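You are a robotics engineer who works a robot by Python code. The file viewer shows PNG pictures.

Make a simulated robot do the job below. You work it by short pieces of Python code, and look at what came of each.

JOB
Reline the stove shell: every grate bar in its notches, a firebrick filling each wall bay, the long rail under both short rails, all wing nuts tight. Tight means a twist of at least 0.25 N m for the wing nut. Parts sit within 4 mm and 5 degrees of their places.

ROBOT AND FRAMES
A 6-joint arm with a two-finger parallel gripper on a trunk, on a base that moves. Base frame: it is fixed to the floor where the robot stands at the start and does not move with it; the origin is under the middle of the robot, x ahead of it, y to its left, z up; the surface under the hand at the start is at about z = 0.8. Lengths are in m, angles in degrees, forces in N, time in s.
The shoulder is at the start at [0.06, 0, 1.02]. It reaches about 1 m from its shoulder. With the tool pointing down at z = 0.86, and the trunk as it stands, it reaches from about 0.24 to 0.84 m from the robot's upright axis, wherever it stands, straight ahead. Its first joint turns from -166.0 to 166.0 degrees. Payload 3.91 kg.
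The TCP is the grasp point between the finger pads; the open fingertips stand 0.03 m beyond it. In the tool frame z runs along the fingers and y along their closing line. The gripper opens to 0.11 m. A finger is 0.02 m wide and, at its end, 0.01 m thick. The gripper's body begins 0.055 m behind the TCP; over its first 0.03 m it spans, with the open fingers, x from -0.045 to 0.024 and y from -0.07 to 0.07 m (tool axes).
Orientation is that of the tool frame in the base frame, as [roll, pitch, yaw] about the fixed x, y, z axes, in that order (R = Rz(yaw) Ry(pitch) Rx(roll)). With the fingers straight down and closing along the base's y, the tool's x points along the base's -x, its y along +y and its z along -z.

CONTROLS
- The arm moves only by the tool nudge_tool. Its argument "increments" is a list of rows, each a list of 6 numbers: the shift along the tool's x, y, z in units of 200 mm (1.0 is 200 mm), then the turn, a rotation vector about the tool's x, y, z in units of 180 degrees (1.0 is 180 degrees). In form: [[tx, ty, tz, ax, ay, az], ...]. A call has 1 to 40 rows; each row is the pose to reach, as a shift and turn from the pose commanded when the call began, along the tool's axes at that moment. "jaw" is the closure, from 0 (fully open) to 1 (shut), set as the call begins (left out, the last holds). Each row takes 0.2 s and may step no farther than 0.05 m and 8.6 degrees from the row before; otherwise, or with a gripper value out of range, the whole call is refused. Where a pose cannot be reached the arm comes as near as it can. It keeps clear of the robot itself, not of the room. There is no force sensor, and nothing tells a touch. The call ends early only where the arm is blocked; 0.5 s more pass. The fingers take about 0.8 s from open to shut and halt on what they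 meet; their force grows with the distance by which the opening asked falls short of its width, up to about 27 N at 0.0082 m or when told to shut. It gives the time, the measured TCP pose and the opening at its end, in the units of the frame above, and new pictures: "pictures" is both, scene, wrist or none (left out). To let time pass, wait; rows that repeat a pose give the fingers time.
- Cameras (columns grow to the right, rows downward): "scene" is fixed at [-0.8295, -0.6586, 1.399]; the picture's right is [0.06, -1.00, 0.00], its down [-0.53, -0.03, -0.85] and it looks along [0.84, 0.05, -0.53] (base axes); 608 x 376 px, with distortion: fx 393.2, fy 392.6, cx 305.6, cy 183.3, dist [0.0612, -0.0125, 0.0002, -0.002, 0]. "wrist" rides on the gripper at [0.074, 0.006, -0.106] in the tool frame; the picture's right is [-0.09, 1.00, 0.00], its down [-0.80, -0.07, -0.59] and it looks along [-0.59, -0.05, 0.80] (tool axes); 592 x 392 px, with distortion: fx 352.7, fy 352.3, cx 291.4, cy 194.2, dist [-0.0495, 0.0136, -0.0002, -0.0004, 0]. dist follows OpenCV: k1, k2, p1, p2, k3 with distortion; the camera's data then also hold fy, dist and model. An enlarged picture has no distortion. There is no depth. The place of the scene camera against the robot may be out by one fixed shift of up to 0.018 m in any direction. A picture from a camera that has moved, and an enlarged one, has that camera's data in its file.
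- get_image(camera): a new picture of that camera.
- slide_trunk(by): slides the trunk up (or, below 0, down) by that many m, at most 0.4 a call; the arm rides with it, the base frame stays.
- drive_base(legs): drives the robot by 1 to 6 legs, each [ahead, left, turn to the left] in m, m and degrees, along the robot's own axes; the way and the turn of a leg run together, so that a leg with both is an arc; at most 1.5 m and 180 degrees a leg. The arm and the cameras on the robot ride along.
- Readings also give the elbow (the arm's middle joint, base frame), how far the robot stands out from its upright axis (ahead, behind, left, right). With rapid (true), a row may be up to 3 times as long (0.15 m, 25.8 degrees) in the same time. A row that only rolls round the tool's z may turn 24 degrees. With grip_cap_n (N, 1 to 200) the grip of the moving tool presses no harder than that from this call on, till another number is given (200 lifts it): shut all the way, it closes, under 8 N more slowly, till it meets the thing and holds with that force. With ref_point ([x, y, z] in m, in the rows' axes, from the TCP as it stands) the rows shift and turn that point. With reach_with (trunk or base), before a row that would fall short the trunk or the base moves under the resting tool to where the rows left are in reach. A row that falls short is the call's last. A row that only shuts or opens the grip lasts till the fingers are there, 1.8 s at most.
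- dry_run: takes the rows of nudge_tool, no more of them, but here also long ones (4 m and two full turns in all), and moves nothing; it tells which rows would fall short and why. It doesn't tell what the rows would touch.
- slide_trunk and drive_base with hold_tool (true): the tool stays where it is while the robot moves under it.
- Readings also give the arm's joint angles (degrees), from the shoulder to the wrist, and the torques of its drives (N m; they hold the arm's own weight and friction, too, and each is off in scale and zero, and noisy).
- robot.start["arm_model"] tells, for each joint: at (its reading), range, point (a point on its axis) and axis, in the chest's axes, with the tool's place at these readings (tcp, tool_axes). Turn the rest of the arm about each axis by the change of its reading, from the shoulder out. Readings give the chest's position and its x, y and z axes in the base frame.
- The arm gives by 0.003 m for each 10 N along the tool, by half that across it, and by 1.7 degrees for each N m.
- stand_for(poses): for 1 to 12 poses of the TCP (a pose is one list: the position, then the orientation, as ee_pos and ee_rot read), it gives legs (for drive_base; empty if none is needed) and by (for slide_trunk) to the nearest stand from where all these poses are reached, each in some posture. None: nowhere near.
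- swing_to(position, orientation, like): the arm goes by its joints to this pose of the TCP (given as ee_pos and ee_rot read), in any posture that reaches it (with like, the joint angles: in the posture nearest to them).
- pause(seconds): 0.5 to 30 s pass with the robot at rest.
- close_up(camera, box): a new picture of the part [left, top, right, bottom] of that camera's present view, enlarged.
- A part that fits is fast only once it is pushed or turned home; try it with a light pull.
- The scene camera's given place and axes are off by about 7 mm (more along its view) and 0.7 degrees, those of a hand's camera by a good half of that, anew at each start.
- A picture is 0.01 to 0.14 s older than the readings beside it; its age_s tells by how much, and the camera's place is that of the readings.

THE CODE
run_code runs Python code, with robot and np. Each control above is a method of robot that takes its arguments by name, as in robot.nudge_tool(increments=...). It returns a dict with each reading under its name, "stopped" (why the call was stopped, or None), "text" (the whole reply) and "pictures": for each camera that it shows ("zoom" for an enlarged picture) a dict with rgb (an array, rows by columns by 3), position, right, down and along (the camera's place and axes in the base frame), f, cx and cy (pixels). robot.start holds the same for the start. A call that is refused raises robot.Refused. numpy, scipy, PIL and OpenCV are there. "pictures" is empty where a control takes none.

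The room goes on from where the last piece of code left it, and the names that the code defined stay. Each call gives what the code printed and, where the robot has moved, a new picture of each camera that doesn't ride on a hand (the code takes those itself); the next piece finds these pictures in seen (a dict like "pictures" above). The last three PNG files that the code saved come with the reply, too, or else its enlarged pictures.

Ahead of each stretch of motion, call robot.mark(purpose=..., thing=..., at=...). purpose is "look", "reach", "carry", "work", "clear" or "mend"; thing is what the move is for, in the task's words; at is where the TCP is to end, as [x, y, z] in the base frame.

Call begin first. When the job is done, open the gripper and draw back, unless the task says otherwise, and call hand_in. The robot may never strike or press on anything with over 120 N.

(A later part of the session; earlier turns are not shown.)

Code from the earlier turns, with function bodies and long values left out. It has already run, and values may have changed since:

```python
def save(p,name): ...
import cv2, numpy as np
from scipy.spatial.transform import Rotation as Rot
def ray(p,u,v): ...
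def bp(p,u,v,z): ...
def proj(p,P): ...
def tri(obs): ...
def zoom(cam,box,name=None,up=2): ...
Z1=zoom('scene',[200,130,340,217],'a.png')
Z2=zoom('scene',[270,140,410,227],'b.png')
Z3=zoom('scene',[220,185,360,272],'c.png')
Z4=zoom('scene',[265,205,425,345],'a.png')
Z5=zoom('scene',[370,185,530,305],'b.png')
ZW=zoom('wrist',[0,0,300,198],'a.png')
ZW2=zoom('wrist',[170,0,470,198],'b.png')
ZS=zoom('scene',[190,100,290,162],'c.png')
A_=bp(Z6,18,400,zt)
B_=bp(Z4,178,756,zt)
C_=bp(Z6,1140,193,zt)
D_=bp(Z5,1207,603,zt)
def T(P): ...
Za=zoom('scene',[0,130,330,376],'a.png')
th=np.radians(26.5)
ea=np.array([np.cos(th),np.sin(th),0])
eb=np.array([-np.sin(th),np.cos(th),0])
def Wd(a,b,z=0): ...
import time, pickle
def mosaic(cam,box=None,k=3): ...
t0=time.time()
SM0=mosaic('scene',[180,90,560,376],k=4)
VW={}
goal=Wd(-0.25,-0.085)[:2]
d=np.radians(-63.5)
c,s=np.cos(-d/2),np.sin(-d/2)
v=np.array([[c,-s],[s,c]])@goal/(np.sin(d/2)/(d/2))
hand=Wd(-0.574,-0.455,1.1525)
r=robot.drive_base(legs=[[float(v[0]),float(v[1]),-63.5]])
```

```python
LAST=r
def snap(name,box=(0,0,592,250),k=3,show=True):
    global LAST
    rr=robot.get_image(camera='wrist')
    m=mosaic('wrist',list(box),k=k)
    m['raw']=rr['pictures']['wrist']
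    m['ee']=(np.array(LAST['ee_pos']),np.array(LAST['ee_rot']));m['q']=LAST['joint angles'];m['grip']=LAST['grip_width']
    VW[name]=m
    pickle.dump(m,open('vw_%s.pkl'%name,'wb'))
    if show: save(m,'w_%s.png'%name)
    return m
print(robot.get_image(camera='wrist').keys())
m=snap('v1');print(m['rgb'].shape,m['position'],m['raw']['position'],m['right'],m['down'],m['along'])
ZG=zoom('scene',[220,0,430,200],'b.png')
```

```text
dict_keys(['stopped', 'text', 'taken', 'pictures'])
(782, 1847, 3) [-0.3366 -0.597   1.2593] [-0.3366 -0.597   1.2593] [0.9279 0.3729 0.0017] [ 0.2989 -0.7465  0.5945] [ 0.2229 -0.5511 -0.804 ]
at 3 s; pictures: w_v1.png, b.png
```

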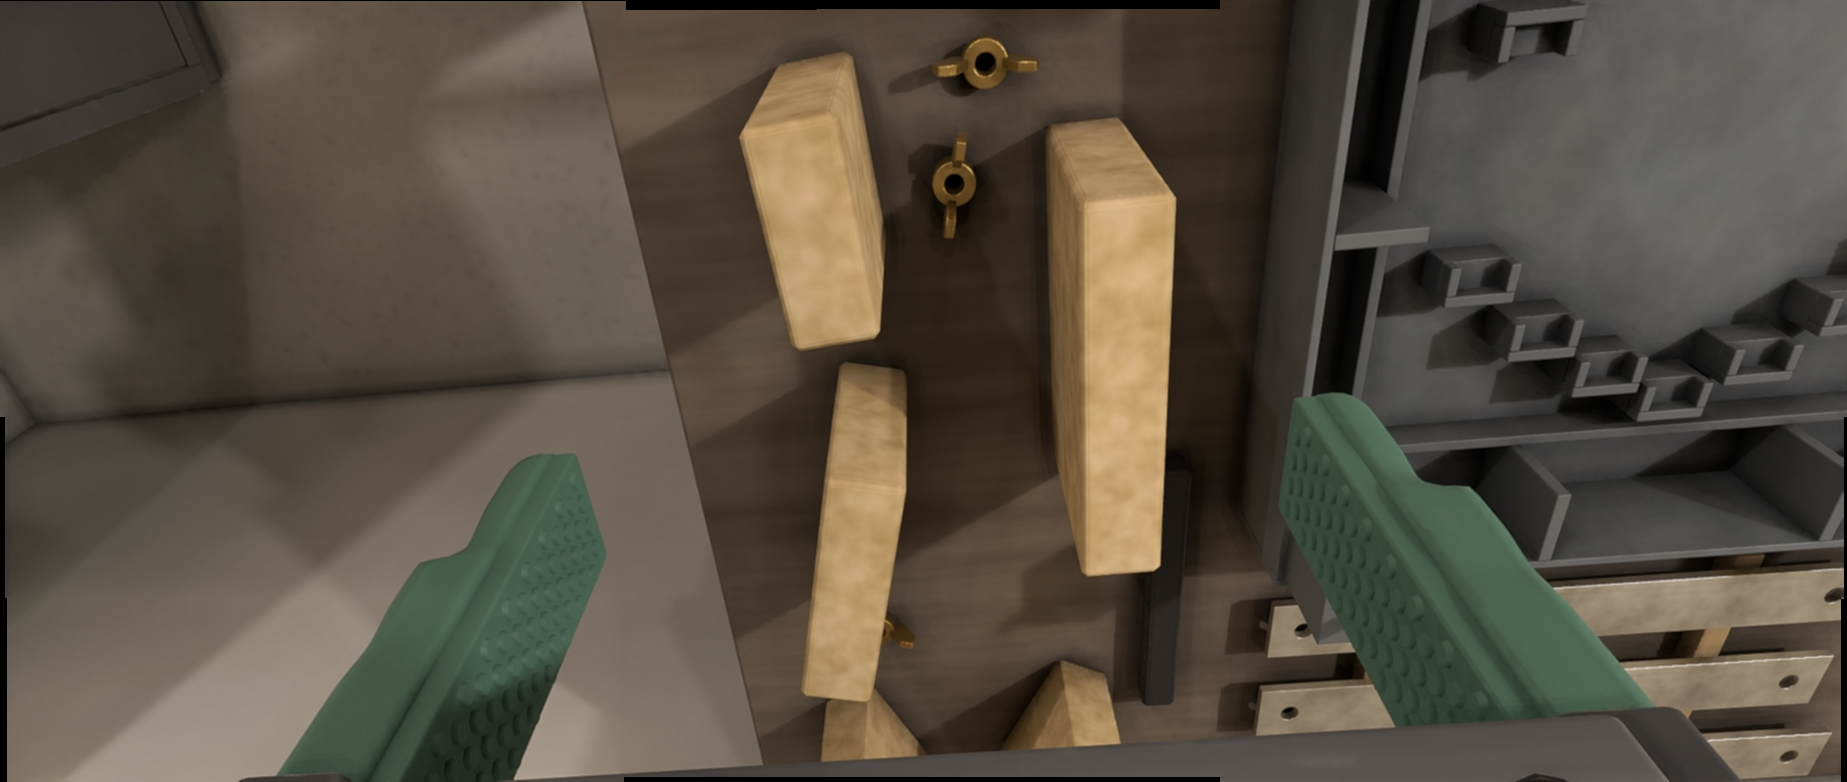

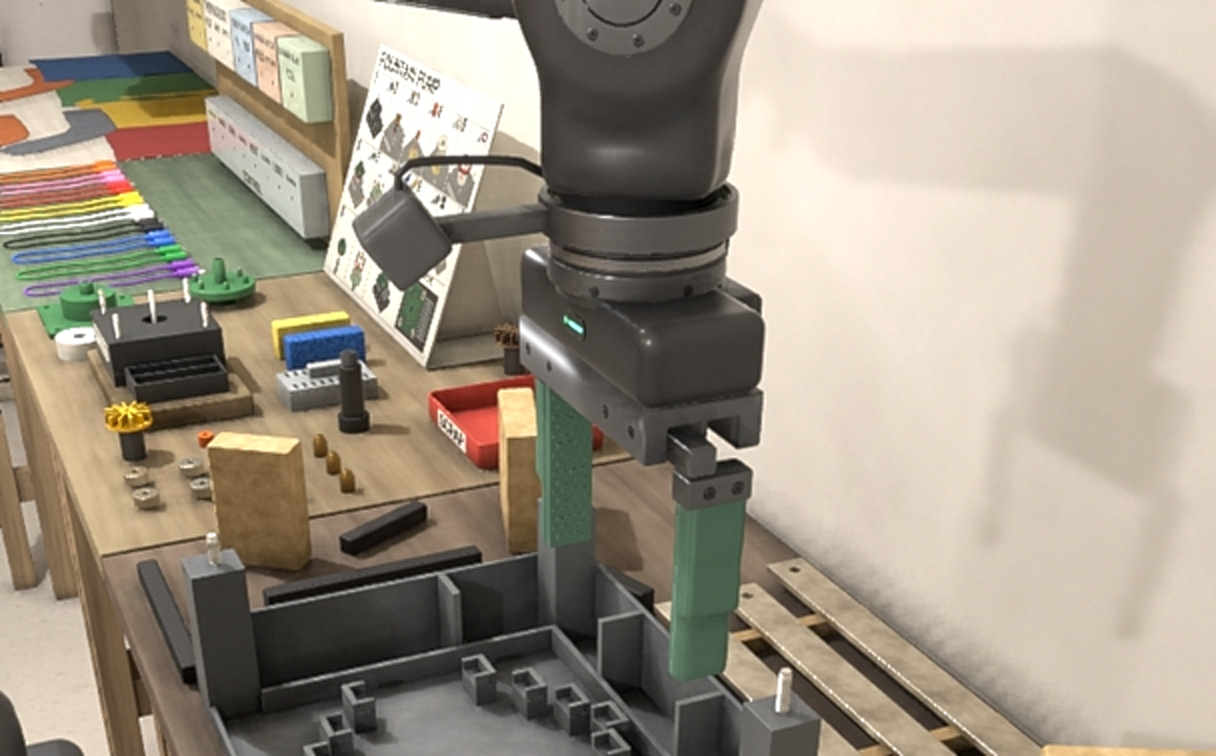

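```python
from scipy.spatial.transform import Slerp
RT=Rot.from_euler('z',th).as_matrix()   # table -> base
def tool_R(psi,pitch=0,roll=0):
    """tool down, tool x at angle psi in table frame; pitch about tool y, roll about tool x (deg); table frame"""
    R=Rot.from_euler('z',psi,degrees=True).as_matrix()@np.diag([1.,-1,-1])
    return R@Rot.from_euler('y',pitch,degrees=True).as_matrix()@Rot.from_euler('x',roll,degrees=True).as_matrix()
def meas(r=None):
    r=r or LAST
    return RT.T@np.array(r['ee_pos']),RT.T@Rot.from_euler('xyz',r['ee_rot'],degrees=True).as_matrix()
def angs(R):
    e=Rot.from_matrix(np.diag([1.,-1,-1])@R).as_euler('ZYX',degrees=True)
    return np.array([-e[0],e[1],e[2]])
CMD=list(meas());print(CMD[0],angs(CMD[1]),angs(tool_R(80,10,5)))
def plan(wps,vmax=0.045,wmax=8.0,vend=None,vstart=None,blend=0.03,start=None):
    """wps: list of (pos,R[,vmax of that leg]); returns list of poses, one for each row"""
    st=start or CMD
    P=[np.array(st[0])]+[np.array(w[0],float) for w in wps];Rs=[st[1]]+[w[1] for w in wps]
    V=[(w[2] if len(w)>2 else vmax) for w in wps]
    pts=[];rots=[];vl=[]
    for i in range(len(wps)):
        L=np.linalg.norm(P[i+1]-P[i]);rv=Rot.from_matrix(Rs[i].T@Rs[i+1]).as_rotvec();A=np.degrees(np.linalg.norm(rv))
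        n=max(2,int(max(L/0.0005,A/0.1)))
        s=np.arange(n)/n
        pts.append(P[i]+s[:,None]*(P[i+1]-P[i]));rots.append((Rot.from_matrix(Rs[i])*Rot.from_rotvec(s[:,None]*rv)).as_quat());vl.append(np.full(n,V[i]))
    pts=np.vstack(pts+[P[-1][None]]);q=np.vstack(rots+[Rot.from_matrix(Rs[-1]).as_quat()[None]]);vl=np.concatenate(vl+[[V[-1]]])
    for i in range(1,len(q)):
        if q[i]@q[i-1]<0:q[i]*=-1
    h=int(blend/0.0005);N=len(pts)
    if h>0 and len(wps)>1:
        cs=np.vstack([np.zeros((1,7)),np.cumsum(np.hstack([pts,q]),0)]);i=np.arange(N);hh=np.minimum(h,np.minimum(i,N-1-i))
        sm=(cs[i+hh+1]-cs[i-hh])/(2*hh+1)[:,None];pts=sm[:,:3];q=sm[:,3:]/np.linalg.norm(sm[:,3:],axis=1)[:,None]
    R=Rot.from_quat(q)
    dl=np.linalg.norm(np.diff(pts,axis=0),axis=1);da=np.degrees((R[:-1].inv()*R[1:]).magnitude())
    ds=np.maximum(dl,da*0.045/wmax)+1e-9;s=np.concatenate([[0],np.cumsum(ds)])
    vlim=np.minimum(0.045,vl[:-1]*ds/np.maximum(dl,1e-9));acc=0.016
    v=np.minimum(vlim,np.minimum(np.sqrt((vstart or 0.008)**2+2*acc*s[:-1]),np.sqrt((vend or 0.005)**2+2*acc*(s[-1]-s[1:]))))
    for i in range(len(v)-2,-1,-1): v[i]=min(v[i],np.sqrt(v[i+1]**2+2*acc*ds[i]))
    for i in range(1,len(v)): v[i]=min(v[i],np.sqrt(v[i-1]**2+2*acc*ds[i]))
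    t=np.concatenate([[0],np.cumsum(ds/v)]);n=max(1,int(np.ceil(t[-1]-1e-6)))
    idx=np.minimum(np.searchsorted(t,np.arange(1,n+1)*t[-1]/n-1e-9),N-1);idx[-1]=N-1
    return [(pts[i],R[i].as_matrix()) for i in idx]
def rows_of(poses,st=None):
    st=st or CMD
    return [list(map(float,np.concatenate([st[1].T@(p-st[0])/0.2,Rot.from_matrix(st[1].T@R).as_rotvec()/np.pi]))) for p,R in poses]
LOG=[]
def run(poses,verbose=True,**kw):
    global LAST,CMD
    while poses:
        part,poses=poses[:40],poses[40:]
        r=robot.nudge_tool(increments=rows_of(part),**kw);LAST=r
        CMD=[np.array(part[-1][0]),part[-1][1]]
        p,R=meas();LOG.append((CMD[0].copy(),CMD[1].copy(),p,R,r['joint angles'],r['joint torques'],r['grip_width'],r['time']))
        if verbose: print('t',r['time'],'pos',p,'ang',angs(R).round(2),'err mm',((p-CMD[0])*1000).round(1),'erot',np.degrees(Rot.from_matrix(R@CMD[1].T).as_rotvec()).round(2),'grip',r['grip_width'],'\n  q',r['joint angles'],'tau',r['joint torques'],'trunk',r['trunk travel left (down, up)'])
        if r['stopped']:
            print('STOPPED',r['stopped'],r['text']);raise RuntimeError('stopped')
    return r
def dry(poses):
    print(robot.dry_run(increments=rows_of(poses[:40]))['text'])
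def mark(purpose,thing,p): robot.mark(purpose=purpose,thing=thing,at=[float(x) for x in RT@np.array(p,float)])
def jaw(w): return float(np.clip(1-w/0.11,0,1))
print(tool_R(90,20))
ps=plan([((-0.21,-0.47,1.15),tool_R(90,18))]);print(len(ps));dry(ps)
print(robot.dry_run(increments=rows_of(ps)))
```

```text
[-0.5719 -0.457   1.1528] [90.3  0.  -0.1] [80. 10.  5.]
[[ 0.      1.      0.    ]
 [ 0.9397 -0.      0.342 ]
 [ 0.342   0.     -0.9397]]
11
every row is in reach
{'stopped': None, 'text': 'every row is in reach', 'every row is in reach': '', 'pictures': {}}
at 3 s; pictures: scene
```

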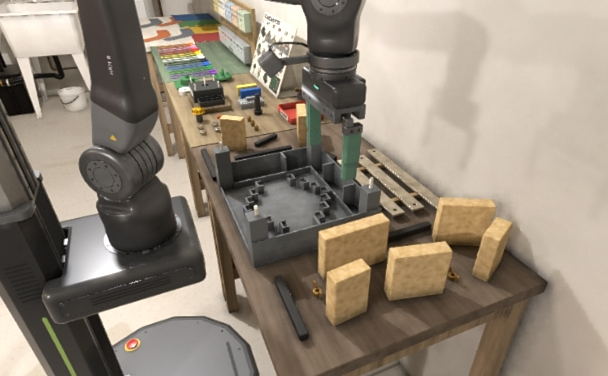

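```python
g=(-0.21,-0.46,1.14)
mark('look','notches in the stove shell',g)
run(plan([(g,tool_R(90,14))]))
m=snap('v2',k=3)
```

```text
t 6.1 pos [-0.2101 -0.4595  1.1418] ang [90.2 13.8  0.2] err mm [-0.1  0.5  1.8] erot [-0.2   0.19  0.25] grip 0.1101 
  q [-16.1, 8.2, 0.0, 91.3, 3.7, 93.8, 16.1] tau [1.35, -10.0, 0.39, -7.83, -0.75, 0.14, -0.05] trunk [-0.435, 0.105]
at 6 s; pictures: scene, w_v2.png
```

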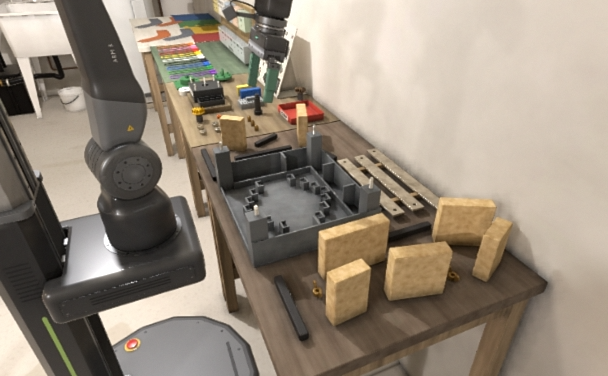

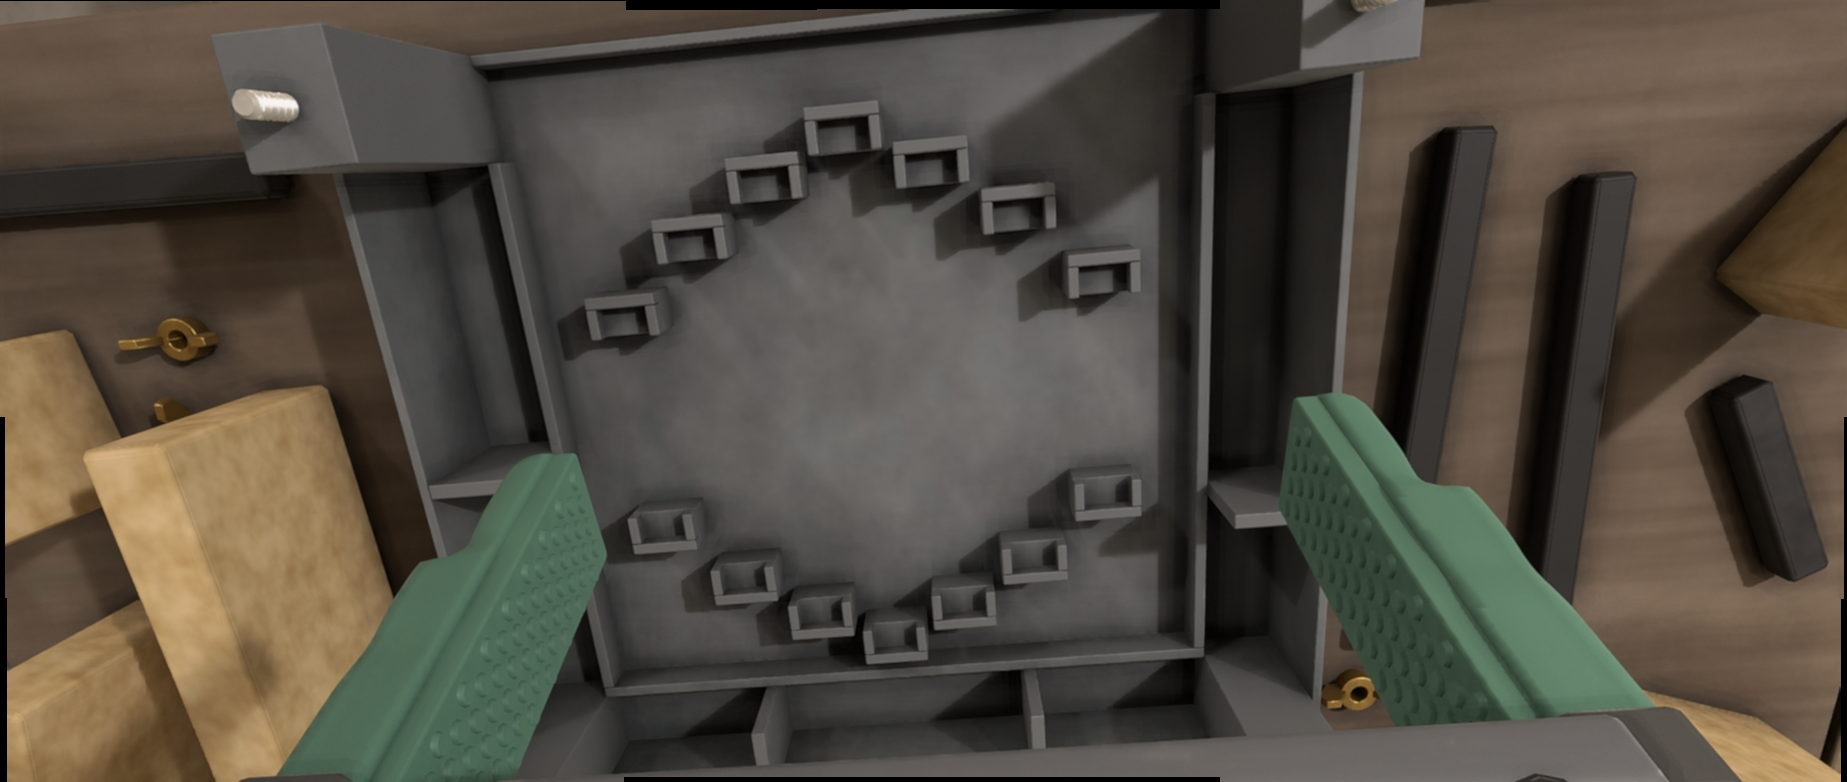

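```python
g=(0.06,-0.49,1.10)
mark('reach','grate bar',g)
run(plan([(g,tool_R(90,5))]))
m=snap('v3',k=3)
```

```text
t 8.9 pos [ 0.059  -0.4893  1.0998] ang [90.1  5.3 -0. ] err mm [-1.   0.7 -0.2] erot [0.3 0.  0.1] grip 0.1101 
  q [-47.9, 24.0, 0.0, 78.0, 4.0, 81.5, 47.6] tau [0.46, -16.7, 0.2, -7.97, -0.85, 0.05, -0.02] trunk [-0.435, 0.105]
at 9 s; pictures: scene, w_v3.png
```

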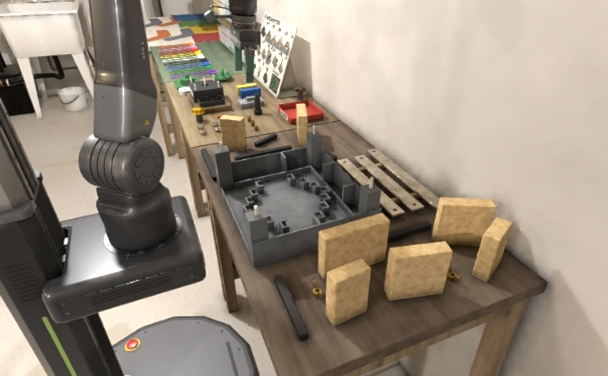

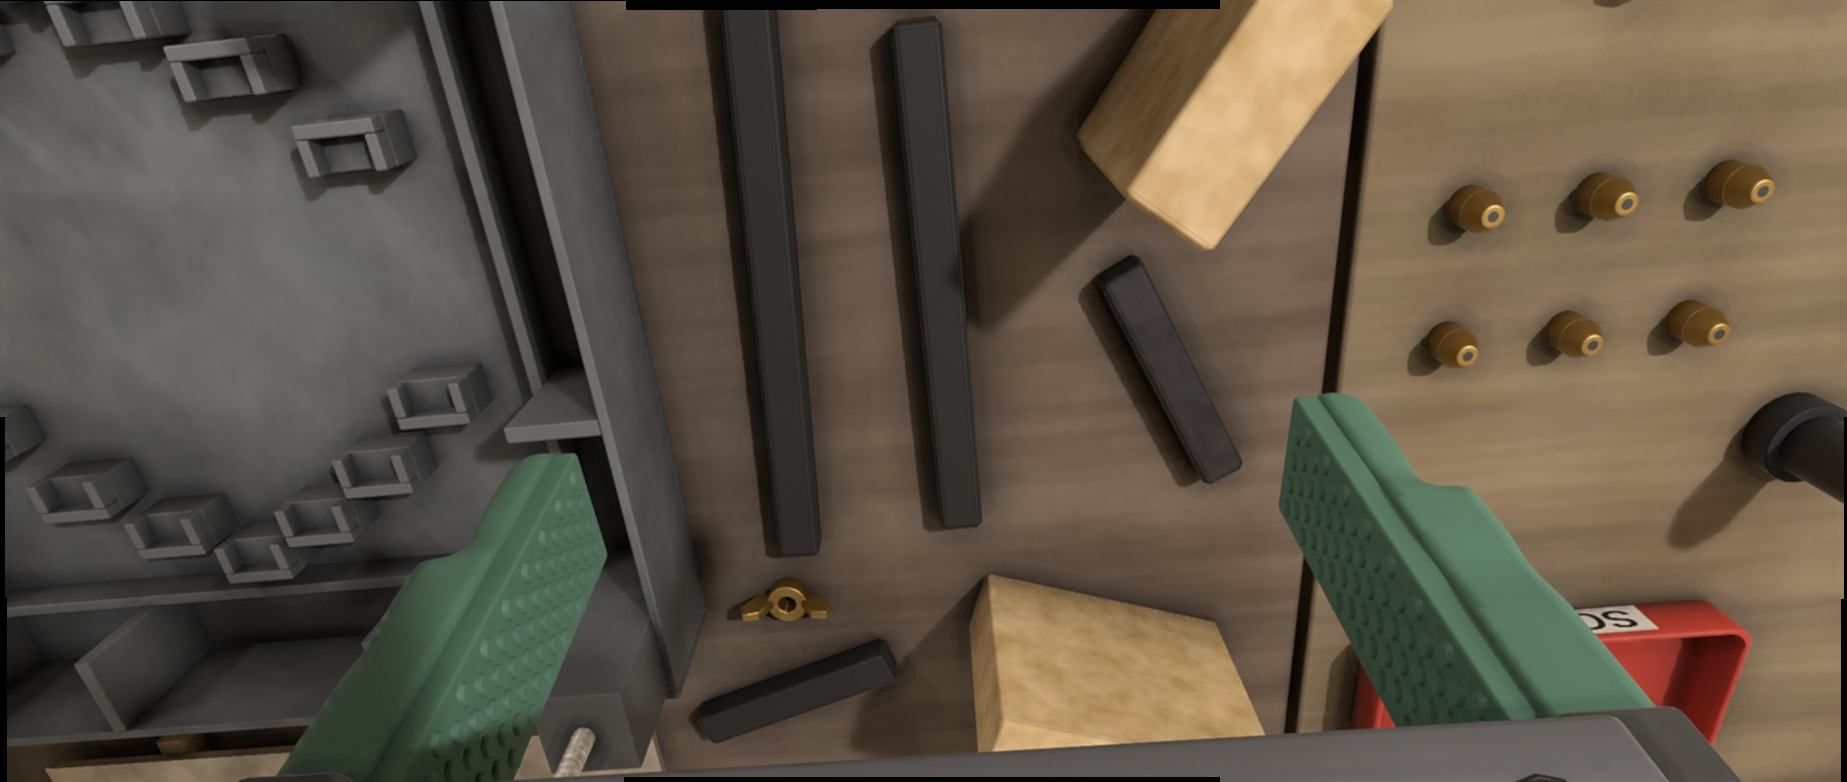

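```python
def toT(p):
    q=dict(p)
    for k in('position','right','down','along'): q[k]=RT.T@np.array(p[k],float)
    return q
def crop(p,box,s=2,name=None,gamma=1.0):
    x0,y0,x1,y1=[int(v) for v in box];q=dict(p)
    M=np.array([[s,0,-x0*s+(s-1)/2],[0,s,-y0*s+(s-1)/2]],float)
    im=cv2.warpAffine(p['rgb'],M,(int((x1-x0)*s),int((y1-y0)*s)),flags=cv2.INTER_CUBIC)
    if gamma!=1: im=(255*(im/255.)**gamma).astype(np.uint8)
    q['rgb']=im;q['f']=p['f']*s;q['cx']=p['cx']*s+M[0,2];q['cy']=p['cy']*s+M[1,2]
    if name: save(q,name)
    return q
ZN=zoom('wrist',[45,0,155,73],'a.png')
ZF1=zoom('wrist',[125,140,235,213],'b.png')
ZF2=zoom('wrist',[390,118,500,191],'c.png')
```

```text
at 9 s; pictures: a.png, b.png, c.png
```

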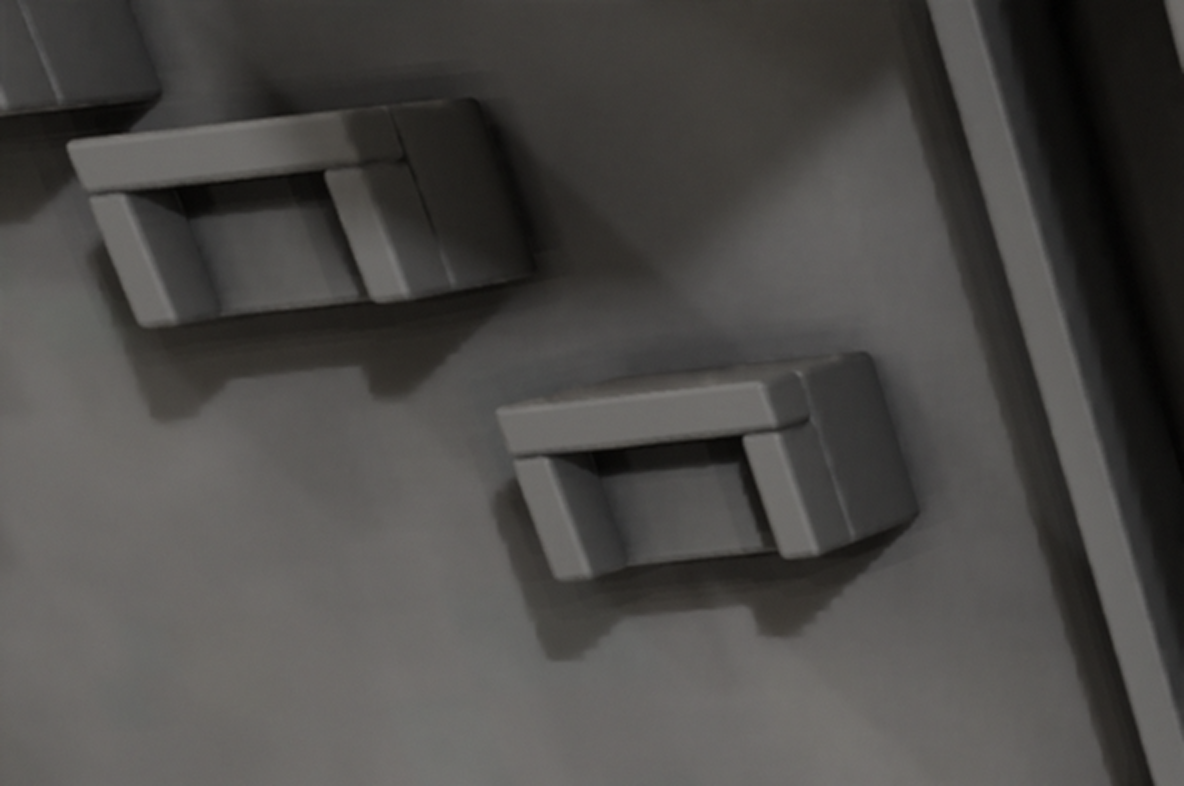

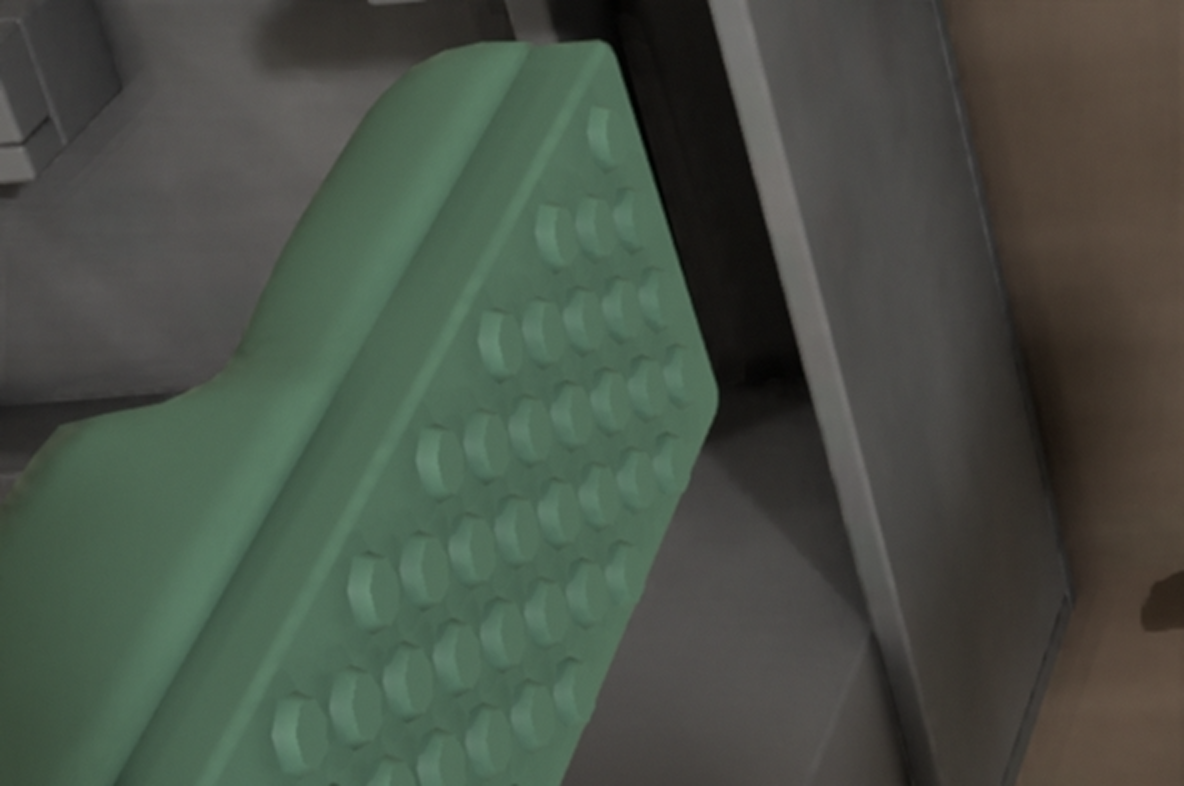

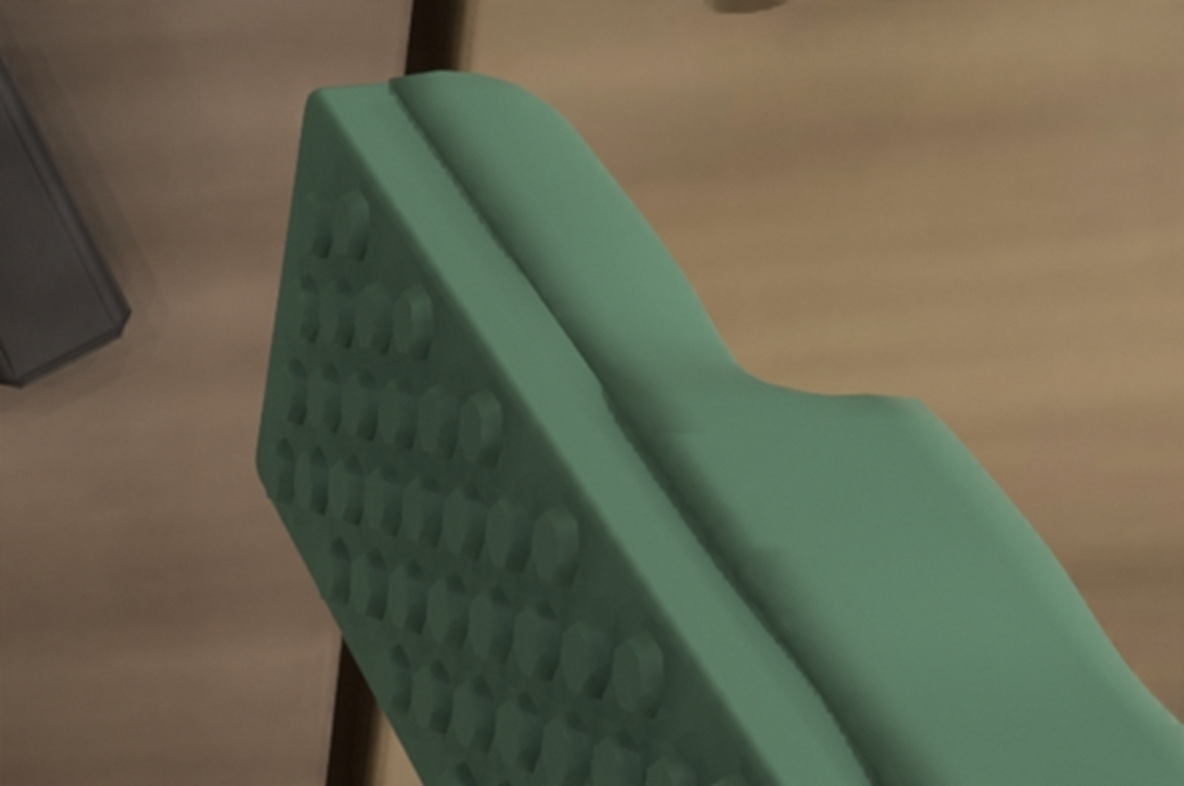

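```python
def camR(p): 
    M=np.stack([p['right'],p['down'],p['along']],1);u,s,vt=np.linalg.svd(M);return u@vt
ts=[];Rs=[]
for k,m in VW.items():
    R=Rot.from_euler('xyz',m['ee'][1],degrees=True).as_matrix()
    ts.append(R.T@(m['position']-m['ee'][0]));Rs.append(R.T@camR(m));print(k,ts[-1]*1000,np.degrees(Rot.from_matrix(Rs[-1]).as_rotvec()))
HE_t=np.mean(ts,0);HE_R=Rot.from_matrix(np.array(Rs)).mean().as_matrix();print(HE_t,HE_R)
def intool(p,t=None,R=None):
    t=HE_t if t is None else t;R=HE_R if R is None else R
    q=dict(p);q['position']=t;q['right'],q['down'],q['along']=R.T;return q
def bpl(p,u,v,ax,val):
    o,d=ray(p,u,v);return o+d*(val-o[ax])/d[ax]
for p,uv,y in((ZF1,(609,39),-.055),(ZF1,(722,402),-.055),(ZF2,(309,88),.055),(ZF2,(253,472),.055),(ZF1,(200,786),-.055),(ZF1,(561,786),-.055),(ZF2,(778,786),.055),(ZF2,(422,786),.055)):
    print(bpl(intool(p),*uv,1,y)*1000,bpl(intool(p),*uv,2,.03)*1000)
V={k:toT(m) for k,m in VW.items()}
for n,obs in {'n1 corner':[(V['v2'],1139,247),(V['v3'],373,118)],'n1b':[(V['v2'],1063,254),(V['v3'],291,126)],'n far':[(V['v2'],1141,517),(V['v3'],472,424)],'n far b':[(V['v2'],1072,521),(V['v3'],398,429)],
 'divider':[(V['v2'],1235,528),(V['v3'],507,443)],'nut4':[(V['v2'],1358,693),(V['v3'],786,604)],'nut1':[(V['v1'],986,63),(V['v2'],176,340)],'B1':[(V['v1'],1176,197),(V['v2'],172,448)],'B1bot':[(V['v1'],1118,118),(V['v2'],326,387)],
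 'nR':[(V['v1'],1450,307),(V['v2'],634,555)],'nM':[(V['v1'],1637,420),(V['v2'],866,663),(V['v3'],229,584)],'G4':[(V['v2'],1794,579),(V['v3'],1208,481)]}.items():
    print(n,tri(obs))
```

```text
start [  74.6144    2.8    -106.4304] [-27.4839 -30.0124  91.5738]
v1 [  72.922     4.8676 -106.4917] [-27.6368 -30.1161  91.3597]
v2 [  71.6274    5.378  -103.8305] [-27.5588 -30.0431  91.4988]
v3 [  73.0783    7.0149 -106.6055] [-27.6768 -30.1869  91.5847]
[ 0.0731  0.005  -0.1058] [[-0.0878 -0.8015 -0.5915]
 [ 0.9961 -0.0709 -0.0518]
 [-0.0004 -0.5938  0.8046]]
[ -2.7056 -55.      45.1096] [  4.8784 -48.9927  30.    ]
[-22.6325 -55.      45.2451] [-12.9767 -48.9442  30.    ]
[ 1.6198 55.     35.7419] [ 4.5172 52.9728 30.    ]
[-17.2937  55.      36.0616] [-13.4341  52.8648  30.    ]
[ -2.0861 -55.      -8.7767] [-32.1073 -78.9761  30.    ]
[-22.4009 -55.      15.7308] [-33.6056 -62.0442  30.    ]
[  1.5079  55.     -13.722 ] [-32.4534  78.7245  30.    ]
[-17.3904  55.      12.2101] [-31.0212  62.5327  30.    ]
n1 corner (array([-0.1257, -0.4533,  0.8127]), [np.float64(0.001958766547376746), np.float64(0.0019587665473768077)])
n1b (array([-0.1558, -0.4535,  0.8115]), [np.float64(0.0018156312574030167), np.float64(0.0018156312574028988)])
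n far (array([-0.1246, -0.5659,  0.8138]), [np.float64(0.0016622565467661612), np.float64(0.001662256546766)])
n far b (array([-0.1548, -0.5654,  0.814 ]), [np.float64(0.0016229345448698562), np.float64(0.0016229345448700644)])
divider (array([-0.0946, -0.5596,  0.8546]), [np.float64(0.001698543829147507), np.float64(0.0016985438291474933)])
nut4 (array([-0.0154, -0.6707,  0.7945]), [np.float64(0.0019743352440430837), np.float64(0.00197433524404309)])
nut1 (array([-0.542 , -0.4604,  0.7939]), [np.float64(0.002019592154018256), np.float64(0.0020195921540185034)])
B1 (array([-0.4855, -0.4888,  0.8929]), [np.float64(0.002548403305949891), np.float64(0.0025484033059497914)])
B1bot (array([-0.4874, -0.4872,  0.784 ]), [np.float64(0.0020251858548426998), np.float64(0.002025185854842451)])
nR (array([-0.3496, -0.5656,  0.8203]), [np.float64(0.00221055667316152), np.float64(0.002210556673161313)])
nM (array([-0.2512, -0.6283,  0.8172]), [np.float64(0.0022433440851087057), np.float64(0.0032599217369869457), np.float64(0.0011407847101025472)])
G4 (array([ 0.1726, -0.6213,  0.8018]), [np.float64(0.0017957214121764047), np.float64(0.0017957214121762826)])
at 9 s; pictures: none, as the robot has not moved
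```

```python
HE_t0=np.array([0.074,0.006,-0.106])
am=robot.start['arm_model']
def fk(q,chest_p,chest_R):
    R=np.eye(3);t=np.zeros(3)
    for j in range(7):
        ax=np.array(am['axis'][j])
        if np.linalg.norm(ax)<.5: continue
        Rj=Rot.from_rotvec(ax/np.linalg.norm(ax)*np.radians(q[j]-am['at'][j])).as_matrix();p=np.array(am['point'][j])
        t=t+R@(p-Rj@p);R=R@Rj
    return chest_p+chest_R@(R@np.array(am['tcp'])+t),chest_R@R@np.array(am['tool_axes']).T
print(LAST['text'])
cmds={'v1':(np.array([-0.5719,-0.457,1.1528]),tool_R(90.3,0,-.1)),'v2':LOG[0][:2],'v3':LOG[1][:2]}
for k in('v1','v2','v3'):
    m=V[k];Rc=camR(m)@HE_R.T;pc=m['position']-Rc@HE_t0
    pe=RT.T@m['ee'][0];Re=RT.T@Rot.from_euler('xyz',m['ee'][1],degrees=True).as_matrix()
    pf,Rf=fk(m['q'],np.array(LAST['chest position']),np.array(LAST['chest axes']).T)
    print(k,'cmd',cmds[k][0],angs(cmds[k][1]),'\n   ee ',pe,angs(Re),'\n   cam',pc,angs(Rc),'\n   fk ',RT.T@pf,angs(RT.T@Rf))
for i in range(3):
    p=robot.get_image(camera='wrist')['pictures']['wrist'];print(p['position'],p['along'])
```

```text
time: 8.9
ee_pos: [0.2711, -0.4116, 1.0998]
ee_rot: [180.0, -5.3, 116.6]
grip_width: 0.1101
joint angles: [-47.9, 24.0, 0.0, 78.0, 4.0, 81.5, 47.6]
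joint torques: [0.46, -16.7, 0.2, -7.97, -0.85, 0.05, -0.02]
elbow: [-0.0369, -0.2765, 1.4318]
joints allow a turn about the tool's z of: [120.0, -220.0]
trunk travel left (down, up): [-0.435, 0.105]
robot x, y, heading: [-0.1886, -0.1922, -63.1]
stands out: [0.477, 0.28, 0.401, 0.28]
chest position: [-0.1846, -0.1888, 1.0198]
chest axes: [[0.4532, -0.8914, -0.0004], [0.8914, 0.4532, -0.0009], [0.001, 0.0, 1.0]]
v1 cmd [-0.5719 -0.457   1.1528] [90.3  0.  -0.1] 
   ee  [-0.5719 -0.457   1.1528] [90.3  0.  -0.1] 
   cam [-0.5729 -0.4582  1.1534] [90.4303 -0.0567 -0.068 ] 
   fk  [-0.5696 -0.4578  1.1541] [90.5494  0.0017  0.1086]
v2 cmd [-0.21 -0.46  1.14] [90. 14. -0.] 
   ee  [-0.2101 -0.4595  1.1418] [90.2 13.8  0.2] 
   cam [-0.2107 -0.4612  1.1391] [90.2168 13.8474  0.1889] 
   fk  [-0.209  -0.4589  1.1406] [90.2201 13.7972  0.2633]
v3 cmd [ 0.06 -0.49  1.1 ] [90.  5.  0.] 
   ee  [ 0.059  -0.4893  1.0998] [90.1  5.3 -0. ] 
   cam [ 0.0599 -0.4905  1.1004] [90.0034  5.1897 -0.0123] 
   fk  [ 0.0602 -0.4883  1.1002] [90.0298  5.2616  0.0654]
[ 0.2492 -0.3522  1.2127] [ 0.1842 -0.4851 -0.8548]
[ 0.2492 -0.3522  1.2127] [ 0.1842 -0.4851 -0.8548]
[ 0.2492 -0.3522  1.2127] [ 0.1842 -0.4851 -0.8548]
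at 9 s; pictures: none, as the robot has not moved
```

```python
src='''
import scipy.sparse as sp, scipy.sparse.linalg as spl
PAR={};PRI={}
def addp(n,v,s=None,mean=None):
    PAR[n]=float(v);PRI[n]=(float(v) if mean is None else mean,s or 1.0)
class Tr(dict):
    def __init__(s,d): super().__init__(d);s.used=set()
    def __getitem__(s,k): s.used.add(k);return super().__getitem__(k)
def rv(P,n): return Rot.from_rotvec([P[n+'.rx'],P[n+'.ry'],P[n+'.rz']]).as_matrix()
def tv(P,n): return np.array([P[n+'.x'],P[n+'.y'],P[n+'.z']])
def add6(n,st,sr):
    for k in 'xyz': addp(n+'.'+k,0,st);addp(n+'.r'+k,0,np.radians(sr))
VIEWS={};INST={};PTS=[];EDG={}
def toolpose(P,v):
    w=VIEWS[v];return w['tp']+tv(P,v),rv(P,v)@w['tR']
def campose(P,v,frame='world'):
    w=VIEWS[v]
    if w['kind']=='scene': return w['tp']+tv(P,'sc'),rv(P,'sc')@w['tR'],1+P['sc.f']
    t=HE_t0+tv(P,'he');R=rv(P,'he')@HE_R
    if frame=='tool': return t,R,1+P['he.f']
    p,Rt=toolpose(P,v);return p+Rt@t,Rt@R,1+P['he.f']
def cal(v,pic=None,frame='world'):
    q=dict(pic or VIEWS[v]['pic']);t,R,fs=campose(PAR,v,frame);q['position']=t;q['right'],q['down'],q['along']=R.T;q['f']=q['f']*fs;return q
def camverts(P,v,i):
    I=INST[i];X=I['fn'](P,VIEWS[v]) if I.get('perview') else I['fn'](P)
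    t,R,fs=campose(P,v,I['frame']);C=(X-t)@R;C[:,:2]*=fs;return C
def solve(views=None,iters=6,verbose=True,free=None,cs=2.0):
    groups={}
    for (v,i,j,xy,s) in PTS:
        if views is None or v in views:
            for n in ((1,0),(0,1)): groups.setdefault((v,i),[]).append([j,j,0,n[0],n[1],xy[0],xy[1],s,1e3])
    for (v,i),a in EDG.items():
        if (views is None or v in views) and len(a): groups.setdefault((v,i),[]).extend(a.tolist())
    groups={k:np.array(a) for k,a in groups.items()}
    def res(P,k):
        a=groups[k];C=camverts(P,*k);X=C[a[:,0].astype(int)]*(1-a[:,2:3])+C[a[:,1].astype(int)]*a[:,2:3]
        return ((X[:,:2]/X[:,2:3]-a[:,5:7])*a[:,3:5]).sum(1)/a[:,7]
    deps={}
    for k in groups:
        t=Tr(PAR);res(t,k);deps[k]=[n for n in sorted(t.used) if (free is None or free(n))]
    names=sorted(set(sum(deps.values(),[])));ix={n:i for i,n in enumerate(names)}
    for it in range(iters):
        H=np.diag([1/PRI[n][1]**2 for n in names]);g=np.array([(PAR[n]-PRI[n][0])/PRI[n][1]**2 for n in names]);st={}
        for k in groups:
            r0=res(PAR,k);J=np.zeros((len(r0),len(deps[k])))
            for c,n in enumerate(deps[k]):
                o=PAR[n];PAR[n]=o+1e-6;J[:,c]=(res(PAR,k)-r0)/1e-6;PAR[n]=o
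            a=groups[k];ise=a[:,8]<1e2
            rn=np.where(ise,r0*a[:,8],r0)
            w=1/(1+(rn/np.where(ise,1.0,cs*2))**2)
            ii=[ix[n] for n in deps[k]];H[np.ix_(ii,ii)]+=J.T@(J*w[:,None]);g[ii]+=J.T@(r0*w)
            st.setdefault(k[0],[]).append(np.abs(r0*a[:,7])*VIEWS[k[0]]['pic']['f'])
        d=-np.linalg.solve(H,g)
        for n in names: PAR[n]+=d[ix[n]]
    global SIG
    SIG=dict(zip(names,np.sqrt(np.diag(np.linalg.inv(H)))))
    if verbose: print('median px',{v:(round(float(np.median(np.concatenate(x))),2),len(np.concatenate(x))) for v,x in st.items()})
def addpt(v,i,j,pic,u,w,s=1.5):
    PTS.append((v,i,j,((u-pic['cx'])/pic['f'],(w-pic['cy'])/pic['f']),s/pic['f']))
def show(pref,mul=1000):
    print(' '.join('%s=%.2f(%.2f)'%((n,np.degrees(PAR[n]),np.degrees(SIG.get(n,0))) if ('.r' in n or 'yaw' in n) else (n,PAR[n]*mul,SIG.get(n,0)*mul)) for n in PAR if n.startswith(pref)))
def addview(v,pic,tp,tR,st=0.0006,sr=0.15,grip=0.11):
    VIEWS[v]=dict(kind='wrist',pic=pic,tp=np.array(tp),tR=tR,grip=grip,inst=[]);add6(v,st,sr)
'''
open('ba.py','w').write(src);exec(src)
add6('he',0.008,0.6);addp('he.f',0,0.003);add6('sc',0.015,1.0);addp('sc.f',0,0.003)
s=toT(SM0);VIEWS['sc0']=dict(kind='scene',pic=SM0,tp=s['position'],tR=camR(s),inst=[])
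for k in('v1','v2','v3'): addview(k,VW[k],*cmds[k])
m=V['start'];Rc=camR(m)@HE_R.T;addview('v0',VW['start'],(m['position']-Rc@HE_t0+RT.T@m['ee'][0])/2,Rc,0.0015,0.25)
def fingers(P,w):
    g=w['grip']/2+P['fi.g'];h=P['fi.w'];z=P['fi.z']
    return np.array([[sx*h,sy*g,zz] for sy in(-1,1) for sx in(1,-1) for zz in(z,-0.02)])
addp('fi.g',0.0003,0.0003);addp('fi.w',0.0098,0.0005);addp('fi.z',0.030,0.0005)
INST['fing']=dict(fn=fingers,frame='tool',perview=True)
for j,p,uv in((0,ZF1,(609,39)),(2,ZF1,(722,402)),(4,ZF2,(309,88)),(6,ZF2,(253,472))): addpt('v3','fing',j,p,*uv,s=4)
def freept(n,obs,s=1.5):
    X,_=tri([(cal(v,p),u,w) for v,p,u,w in obs])
    for k,x in zip('xyz',X): addp(n+'.'+k,x)
    INST[n]=dict(fn=lambda P,n=n:tv(P,n)[None],frame='world')
    for v,p,u,w in obs: addpt(v,n,0,p,u,w,s)
v1,v2,v3=[('v%d'%i,VW['v%d'%i]) for i in(1,2,3)]
FP={'n1':[(*v2,1139,247),(*v3,373,118)],'n1b':[(*v2,1063,254),(*v3,291,126),('sc0',Z1,476,449)],'nf':[(*v2,1141,517),(*v3,472,424),('sc0',Z1,795,377)],'nfb':[(*v2,1072,521),(*v3,398,429),('sc0',Z1,826,418)],
 'div':[(*v2,1235,528),(*v3,507,443),('sc0',Z1,746,236)],'nut4':[(*v2,1358,693),(*v3,786,604)],'nut1':[(*v1,986,63),(*v2,176,340),('sc0',Z4,458,464)],'B1':[(*v1,1176,197),(*v2,172,448),('sc0',Z4,466,146)],
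 'nR':[(*v1,1450,307),(*v2,634,555)],'nM':[(*v1,1637,420),(*v2,866,663),(*v3,229,584),('sc0',Z2,526,441)],
 'j1':[('v0',ZW2,350,488),('sc0',ZS,801,301),(*v3,1467,356)],'j2':[('v0',ZW2,422,587),('sc0',ZS,758,247),(*v3,1591,345)],'j3':[('v0',ZW2,488,677),('sc0',ZS,715,194),(*v3,1718,333)],
 'j4':[('v0',ZW2,473,414),(*v3,1492,216)],'j5':[('v0',ZW2,541,520),(*v3,1626,204)],'j6':[('v0',ZW2,605,616),(*v3,1763,191)],
 'r1':[('v0',ZW2,885,307),('sc0',ZS,162,378)],'r2':[('v0',ZW2,803,684),('sc0',ZS,351,191)],
 'h2':[(*v1,1289,712),('sc0',Z5,393,122)],'h1':[(*v1,1301,628),('sc0',Z5,270,157)],'h2b':[(*v1,1788,681),('sc0',Z2,795,156)],'h3b':[(*v1,1788,755),('sc0',Z2,903,97)],
 'nut2':[(*v1,954,183)],'postFR':[(*v2,214,36),('sc0',Z3,253,320)],'postFR2':[(*v2,358,163),('sc0',Z3,366,204)],'postFR3':[(*v2,324,24),('sc0',Z3,214,240)],'kerbBL':[(*v2,1203,657),('sc0',Z1,958,311)]}
for n,o in FP.items():
    if len(o)>1: freept('p_'+n,o,2.0)
solve(iters=8);show('he');show('sc');show('fi')
for v in('v0','v1','v2','v3'):show(v)
for n in FP:
    if len(FP[n])>1: print(n,tv(PAR,'p_'+n))
```

```text
median px {'v3': (0.22, 34), 'v2': (0.33, 28), 'sc0': (0.1, 40), 'v1': (0.27, 16), 'v0': (0.12, 16)}
he.x=10.05(1.03) he.rx=0.28(0.18) he.y=-1.91(0.69) he.ry=-0.07(0.33) he.z=-11.29(1.12) he.rz=-0.03(0.12) he.f=-0.92(2.89)
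sc.x=-13.93(4.04) sc.rx=-0.03(0.41) sc.y=2.14(2.71) sc.ry=-0.35(0.25) sc.z=8.96(6.04) sc.rz=0.30(0.13) sc.f=-0.18(2.90)
fi.g=0.33(0.29) fi.w=9.74(0.12) fi.z=29.98(0.50)
v0.x=-0.03(1.37) v0.rx=-0.11(0.21) v0.y=-0.63(1.26) v0.ry=0.03(0.22) v0.z=-0.28(1.39) v0.rz=-0.03(0.21)
v1.x=0.10(0.59) v1.rx=-0.07(0.13) v1.y=0.17(0.56) v1.ry=-0.06(0.13) v1.z=0.10(0.59) v1.rz=-0.05(0.12)
v2.x=-0.11(0.55) v2.rx=-0.13(0.12) v2.y=-0.69(0.53) v2.ry=0.02(0.12) v2.z=0.00(0.57) v2.rz=0.17(0.10)
v3.x=0.04(0.58) v3.rx=0.21(0.13) v3.y=0.61(0.55) v3.ry=-0.05(0.13) v3.z=-0.08(0.58) v3.rz=-0.19(0.11)
n1 [-0.1281 -0.4445  0.8274]
n1b [-0.1503 -0.4433  0.8405]
nf [-0.1273 -0.5565  0.8288]
nfb [-0.1573 -0.5559  0.8296]
div [-0.0974 -0.5508  0.8686]
nut4 [-0.0188 -0.6608  0.8102]
nut1 [-0.5449 -0.4512  0.808 ]
B1 [-0.4883 -0.4791  0.9067]
nR [-0.3527 -0.5571  0.832 ]
nM [-0.2549 -0.6191  0.8297]
j1 [ 0.263  -0.5644  0.8229]
j2 [ 0.3098 -0.5644  0.8222]
j3 [ 0.3566 -0.5638  0.8222]
j4 [ 0.262  -0.5123  0.824 ]
j5 [ 0.3081 -0.5121  0.8249]
j6 [ 0.3546 -0.5116  0.8252]
r1 [ 0.306  -0.3784  0.8122]
r2 [ 0.4309 -0.4618  0.8114]
h2 [-0.3868 -0.796   0.8227]
h1 [-0.3884 -0.7356  0.8228]
h2b [-0.1156 -0.7934  0.8243]
h3b [-0.0942 -0.8508  0.8263]
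postFR [-0.4203 -0.3544  0.9204]
postFR2 [-0.3864 -0.3924  0.9207]
postFR3 [-0.386  -0.3542  0.9204]
kerbBL [-0.097  -0.6291  0.8226]
at 9 s; pictures: none, as the robot has not moved
```

```python
PTS[:]=[p for p in PTS if not(p[1]=='p_n1b' and p[0]=='sc0')]
solve(iters=4)
C={v:cal(v) for v in VIEWS}
def pb(v,u,w,z,pic=None): return bp(cal(v,pic),u,w,z)
zn=0.829
for a,b,c,d in(((585,299),(659,293),(634,555),(698,552)),((652,220),(727,214),(716,605),(781,601)),((725,158),(802,152),(791,640),(856,636)),((804,107),(879,101),(866,663),(929,659)),((893,143),(968,136),(934,629),(997,625)),((980,189),(1055,183),(1001,583),(1067,579)),((1063,254),(1139,247),(1072,521),(1141,517))):
    X=np.array([pb('v2',*q,zn) for q in(a,b,c,d)]);print(X[:,0].mean().round(4),(X[1,0]-X[0,0]).round(4),X[:2,1].mean().round(4),X[2:,1].mean().round(4),(X[:2,1].mean()-X[2:,1].mean()).round(4))
for n,o in {'kerbFL':[(*v2,1214,94)],'kerbFL2':[(*v2,1196,95)],'kerbFR':[(*v2,489,165)],'kerbBR':[(*v2,606,697)],'kerbF':[(*v2,472,57)],'kerbF2':[(*v2,485,69)]}.items(): print(n,pb('v2',*o[0][2:],0.8226))
for n,uv in {'wallFL':(1363,72),'wallFLi':(1352,74),'wallR':(334,175),'wallRi':(344,175),'divR':(431,488),'divR2':(433,499),'divL':(1234,515),'dB1':(752,733),'dB1b':(764,733),'dB2':(1029,716),'dB2b':(1042,716)}.items(): print(n,pb('v2',*uv,0.8686))
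for n,uv in {'FLa':(1301,69),'FLb':(1420,57),'FR4':(251,174)}.items(): print(n,pb('v2',*uv,0.9205))
for n,(p,uv) in {'FL1':(Z1,(111,159)),'FL2':(Z1,(229,137)),'FL3':(Z1,(258,183)),'FL4':(Z1,(132,205)),'BL1':(Z1,(922,23)),'BL3':(Z1,(1054,44)),'BR1':(Z2,(785,403)),'BR3':(Z2,(963,434)),'BR4':(Z2,(850,463))}.items(): print(n,pb('sc0',*uv,0.9205,p))
print('stud',tri([(cal('v2'),246,104),(cal('sc0',Z3),310,181)]))
print('bottom',tri([(cal('v1'),1118,118),(cal('v2'),326,387)]),tri([(cal('v0',ZW),458,143),(cal('v3'),989,575)]))
for n,o in {'G3':[('v2',1609,177),('v3',917,24),('v3',962,524)],'G7':[('v2',1472,129),('v3',799,553)],'G4':[('v3',1123,277),('v3',1225,473)],'G6':[('v3',706,728),('v3',888,669)],'G5':[('v1',1178,470),('v1',1157,703)]}.items():
    print(n,[pb(*q,0.814) for q in o])
```

```text
median px {'v3': (0.19, 34), 'v2': (0.41, 28), 'sc0': (0.11, 38), 'v1': (0.27, 16), 'v0': (0.11, 16)}
-0.3388 0.0308 -0.4468 -0.5589 0.1122
-0.3056 0.0302 -0.4189 -0.5855 0.1666
-0.2732 0.0302 -0.3989 -0.6055 0.2066
-0.2405 0.0288 -0.3836 -0.6196 0.2361
-0.2077 0.029 -0.3987 -0.6045 0.2058
-0.1753 0.0292 -0.418 -0.5841 0.166
-0.1429 0.0301 -0.4446 -0.5571 0.1125
kerbFL [-0.099  -0.3916  0.8226]
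kerbFL2 [-0.1058 -0.3914  0.8226]
kerbFR [-0.3839 -0.3934  0.8226]
kerbBR [-0.383  -0.6322  0.8226]
kerbF [-0.3814 -0.3552  0.8226]
kerbF2 [-0.3774 -0.3597  0.8226]
wallFL [-0.06   -0.3906  0.8686]
wallFLi [-0.0636 -0.3909  0.8686]
wallR [-0.4227 -0.3935  0.8686]
wallRi [-0.419  -0.3937  0.8686]
divR [-0.4176 -0.5108  0.8686]
divR2 [-0.4179 -0.5154  0.8686]
divL [-0.0976 -0.5457  0.8686]
dB1 [-0.3038 -0.6312  0.8686]
dB1b [-0.2985 -0.6316  0.8686]
dB2 [-0.1822 -0.631   0.8686]
dB2b [-0.1766 -0.6314  0.8686]
FLa [-0.0969 -0.3903  0.9205]
FLb [-0.0625 -0.39    0.9205]
FR4 [-0.4212 -0.3927  0.9205]
FL1 [-0.0608 -0.3523  0.9205]
FL2 [-0.0602 -0.3903  0.9205]
FL3 [-0.0954 -0.3914  0.9205]
FL4 [-0.0946 -0.352   0.9205]
BL1 [-0.0678 -0.6281  0.9205]
BL3 [-0.1008 -0.6625  0.9205]
BR1 [-0.3899 -0.6286  0.9205]
BR3 [-0.4215 -0.6643  0.9205]
BR4 [-0.4219 -0.6299  0.9205]
stud (array([-0.4024, -0.3754,  0.9438]), [np.float64(6.353433381363734e-05), np.float64(6.35343338136191e-05)])
bottom (array([-0.4907, -0.4784,  0.7975]), [np.float64(0.00010107519781544342), np.float64(0.00010107519781527384)]) (array([ 0.075 , -0.6552,  0.8085]), [np.float64(0.0001220566180742814), np.float64(0.00012205661807434813)])
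G3 [array([ 0.0592, -0.4341,  0.814 ]), array([ 0.0611, -0.4343,  0.814 ]), array([ 0.0645, -0.6255,  0.814 ])]
G7 [array([ 0.0035, -0.4121,  0.814 ]), array([-0.0081, -0.6338,  0.814 ])]
G4 [array([ 0.1322, -0.5255,  0.814 ]), array([ 0.1762, -0.6108,  0.814 ])]
G6 [array([-0.0675, -0.7267,  0.814 ]), array([ 0.0249, -0.699 ,  0.814 ])]
G5 [array([-0.4585, -0.6381,  0.814 ]), array([-0.4601, -0.7912,  0.814 ])]
at 9 s; pictures: none, as the robot has not moved
```

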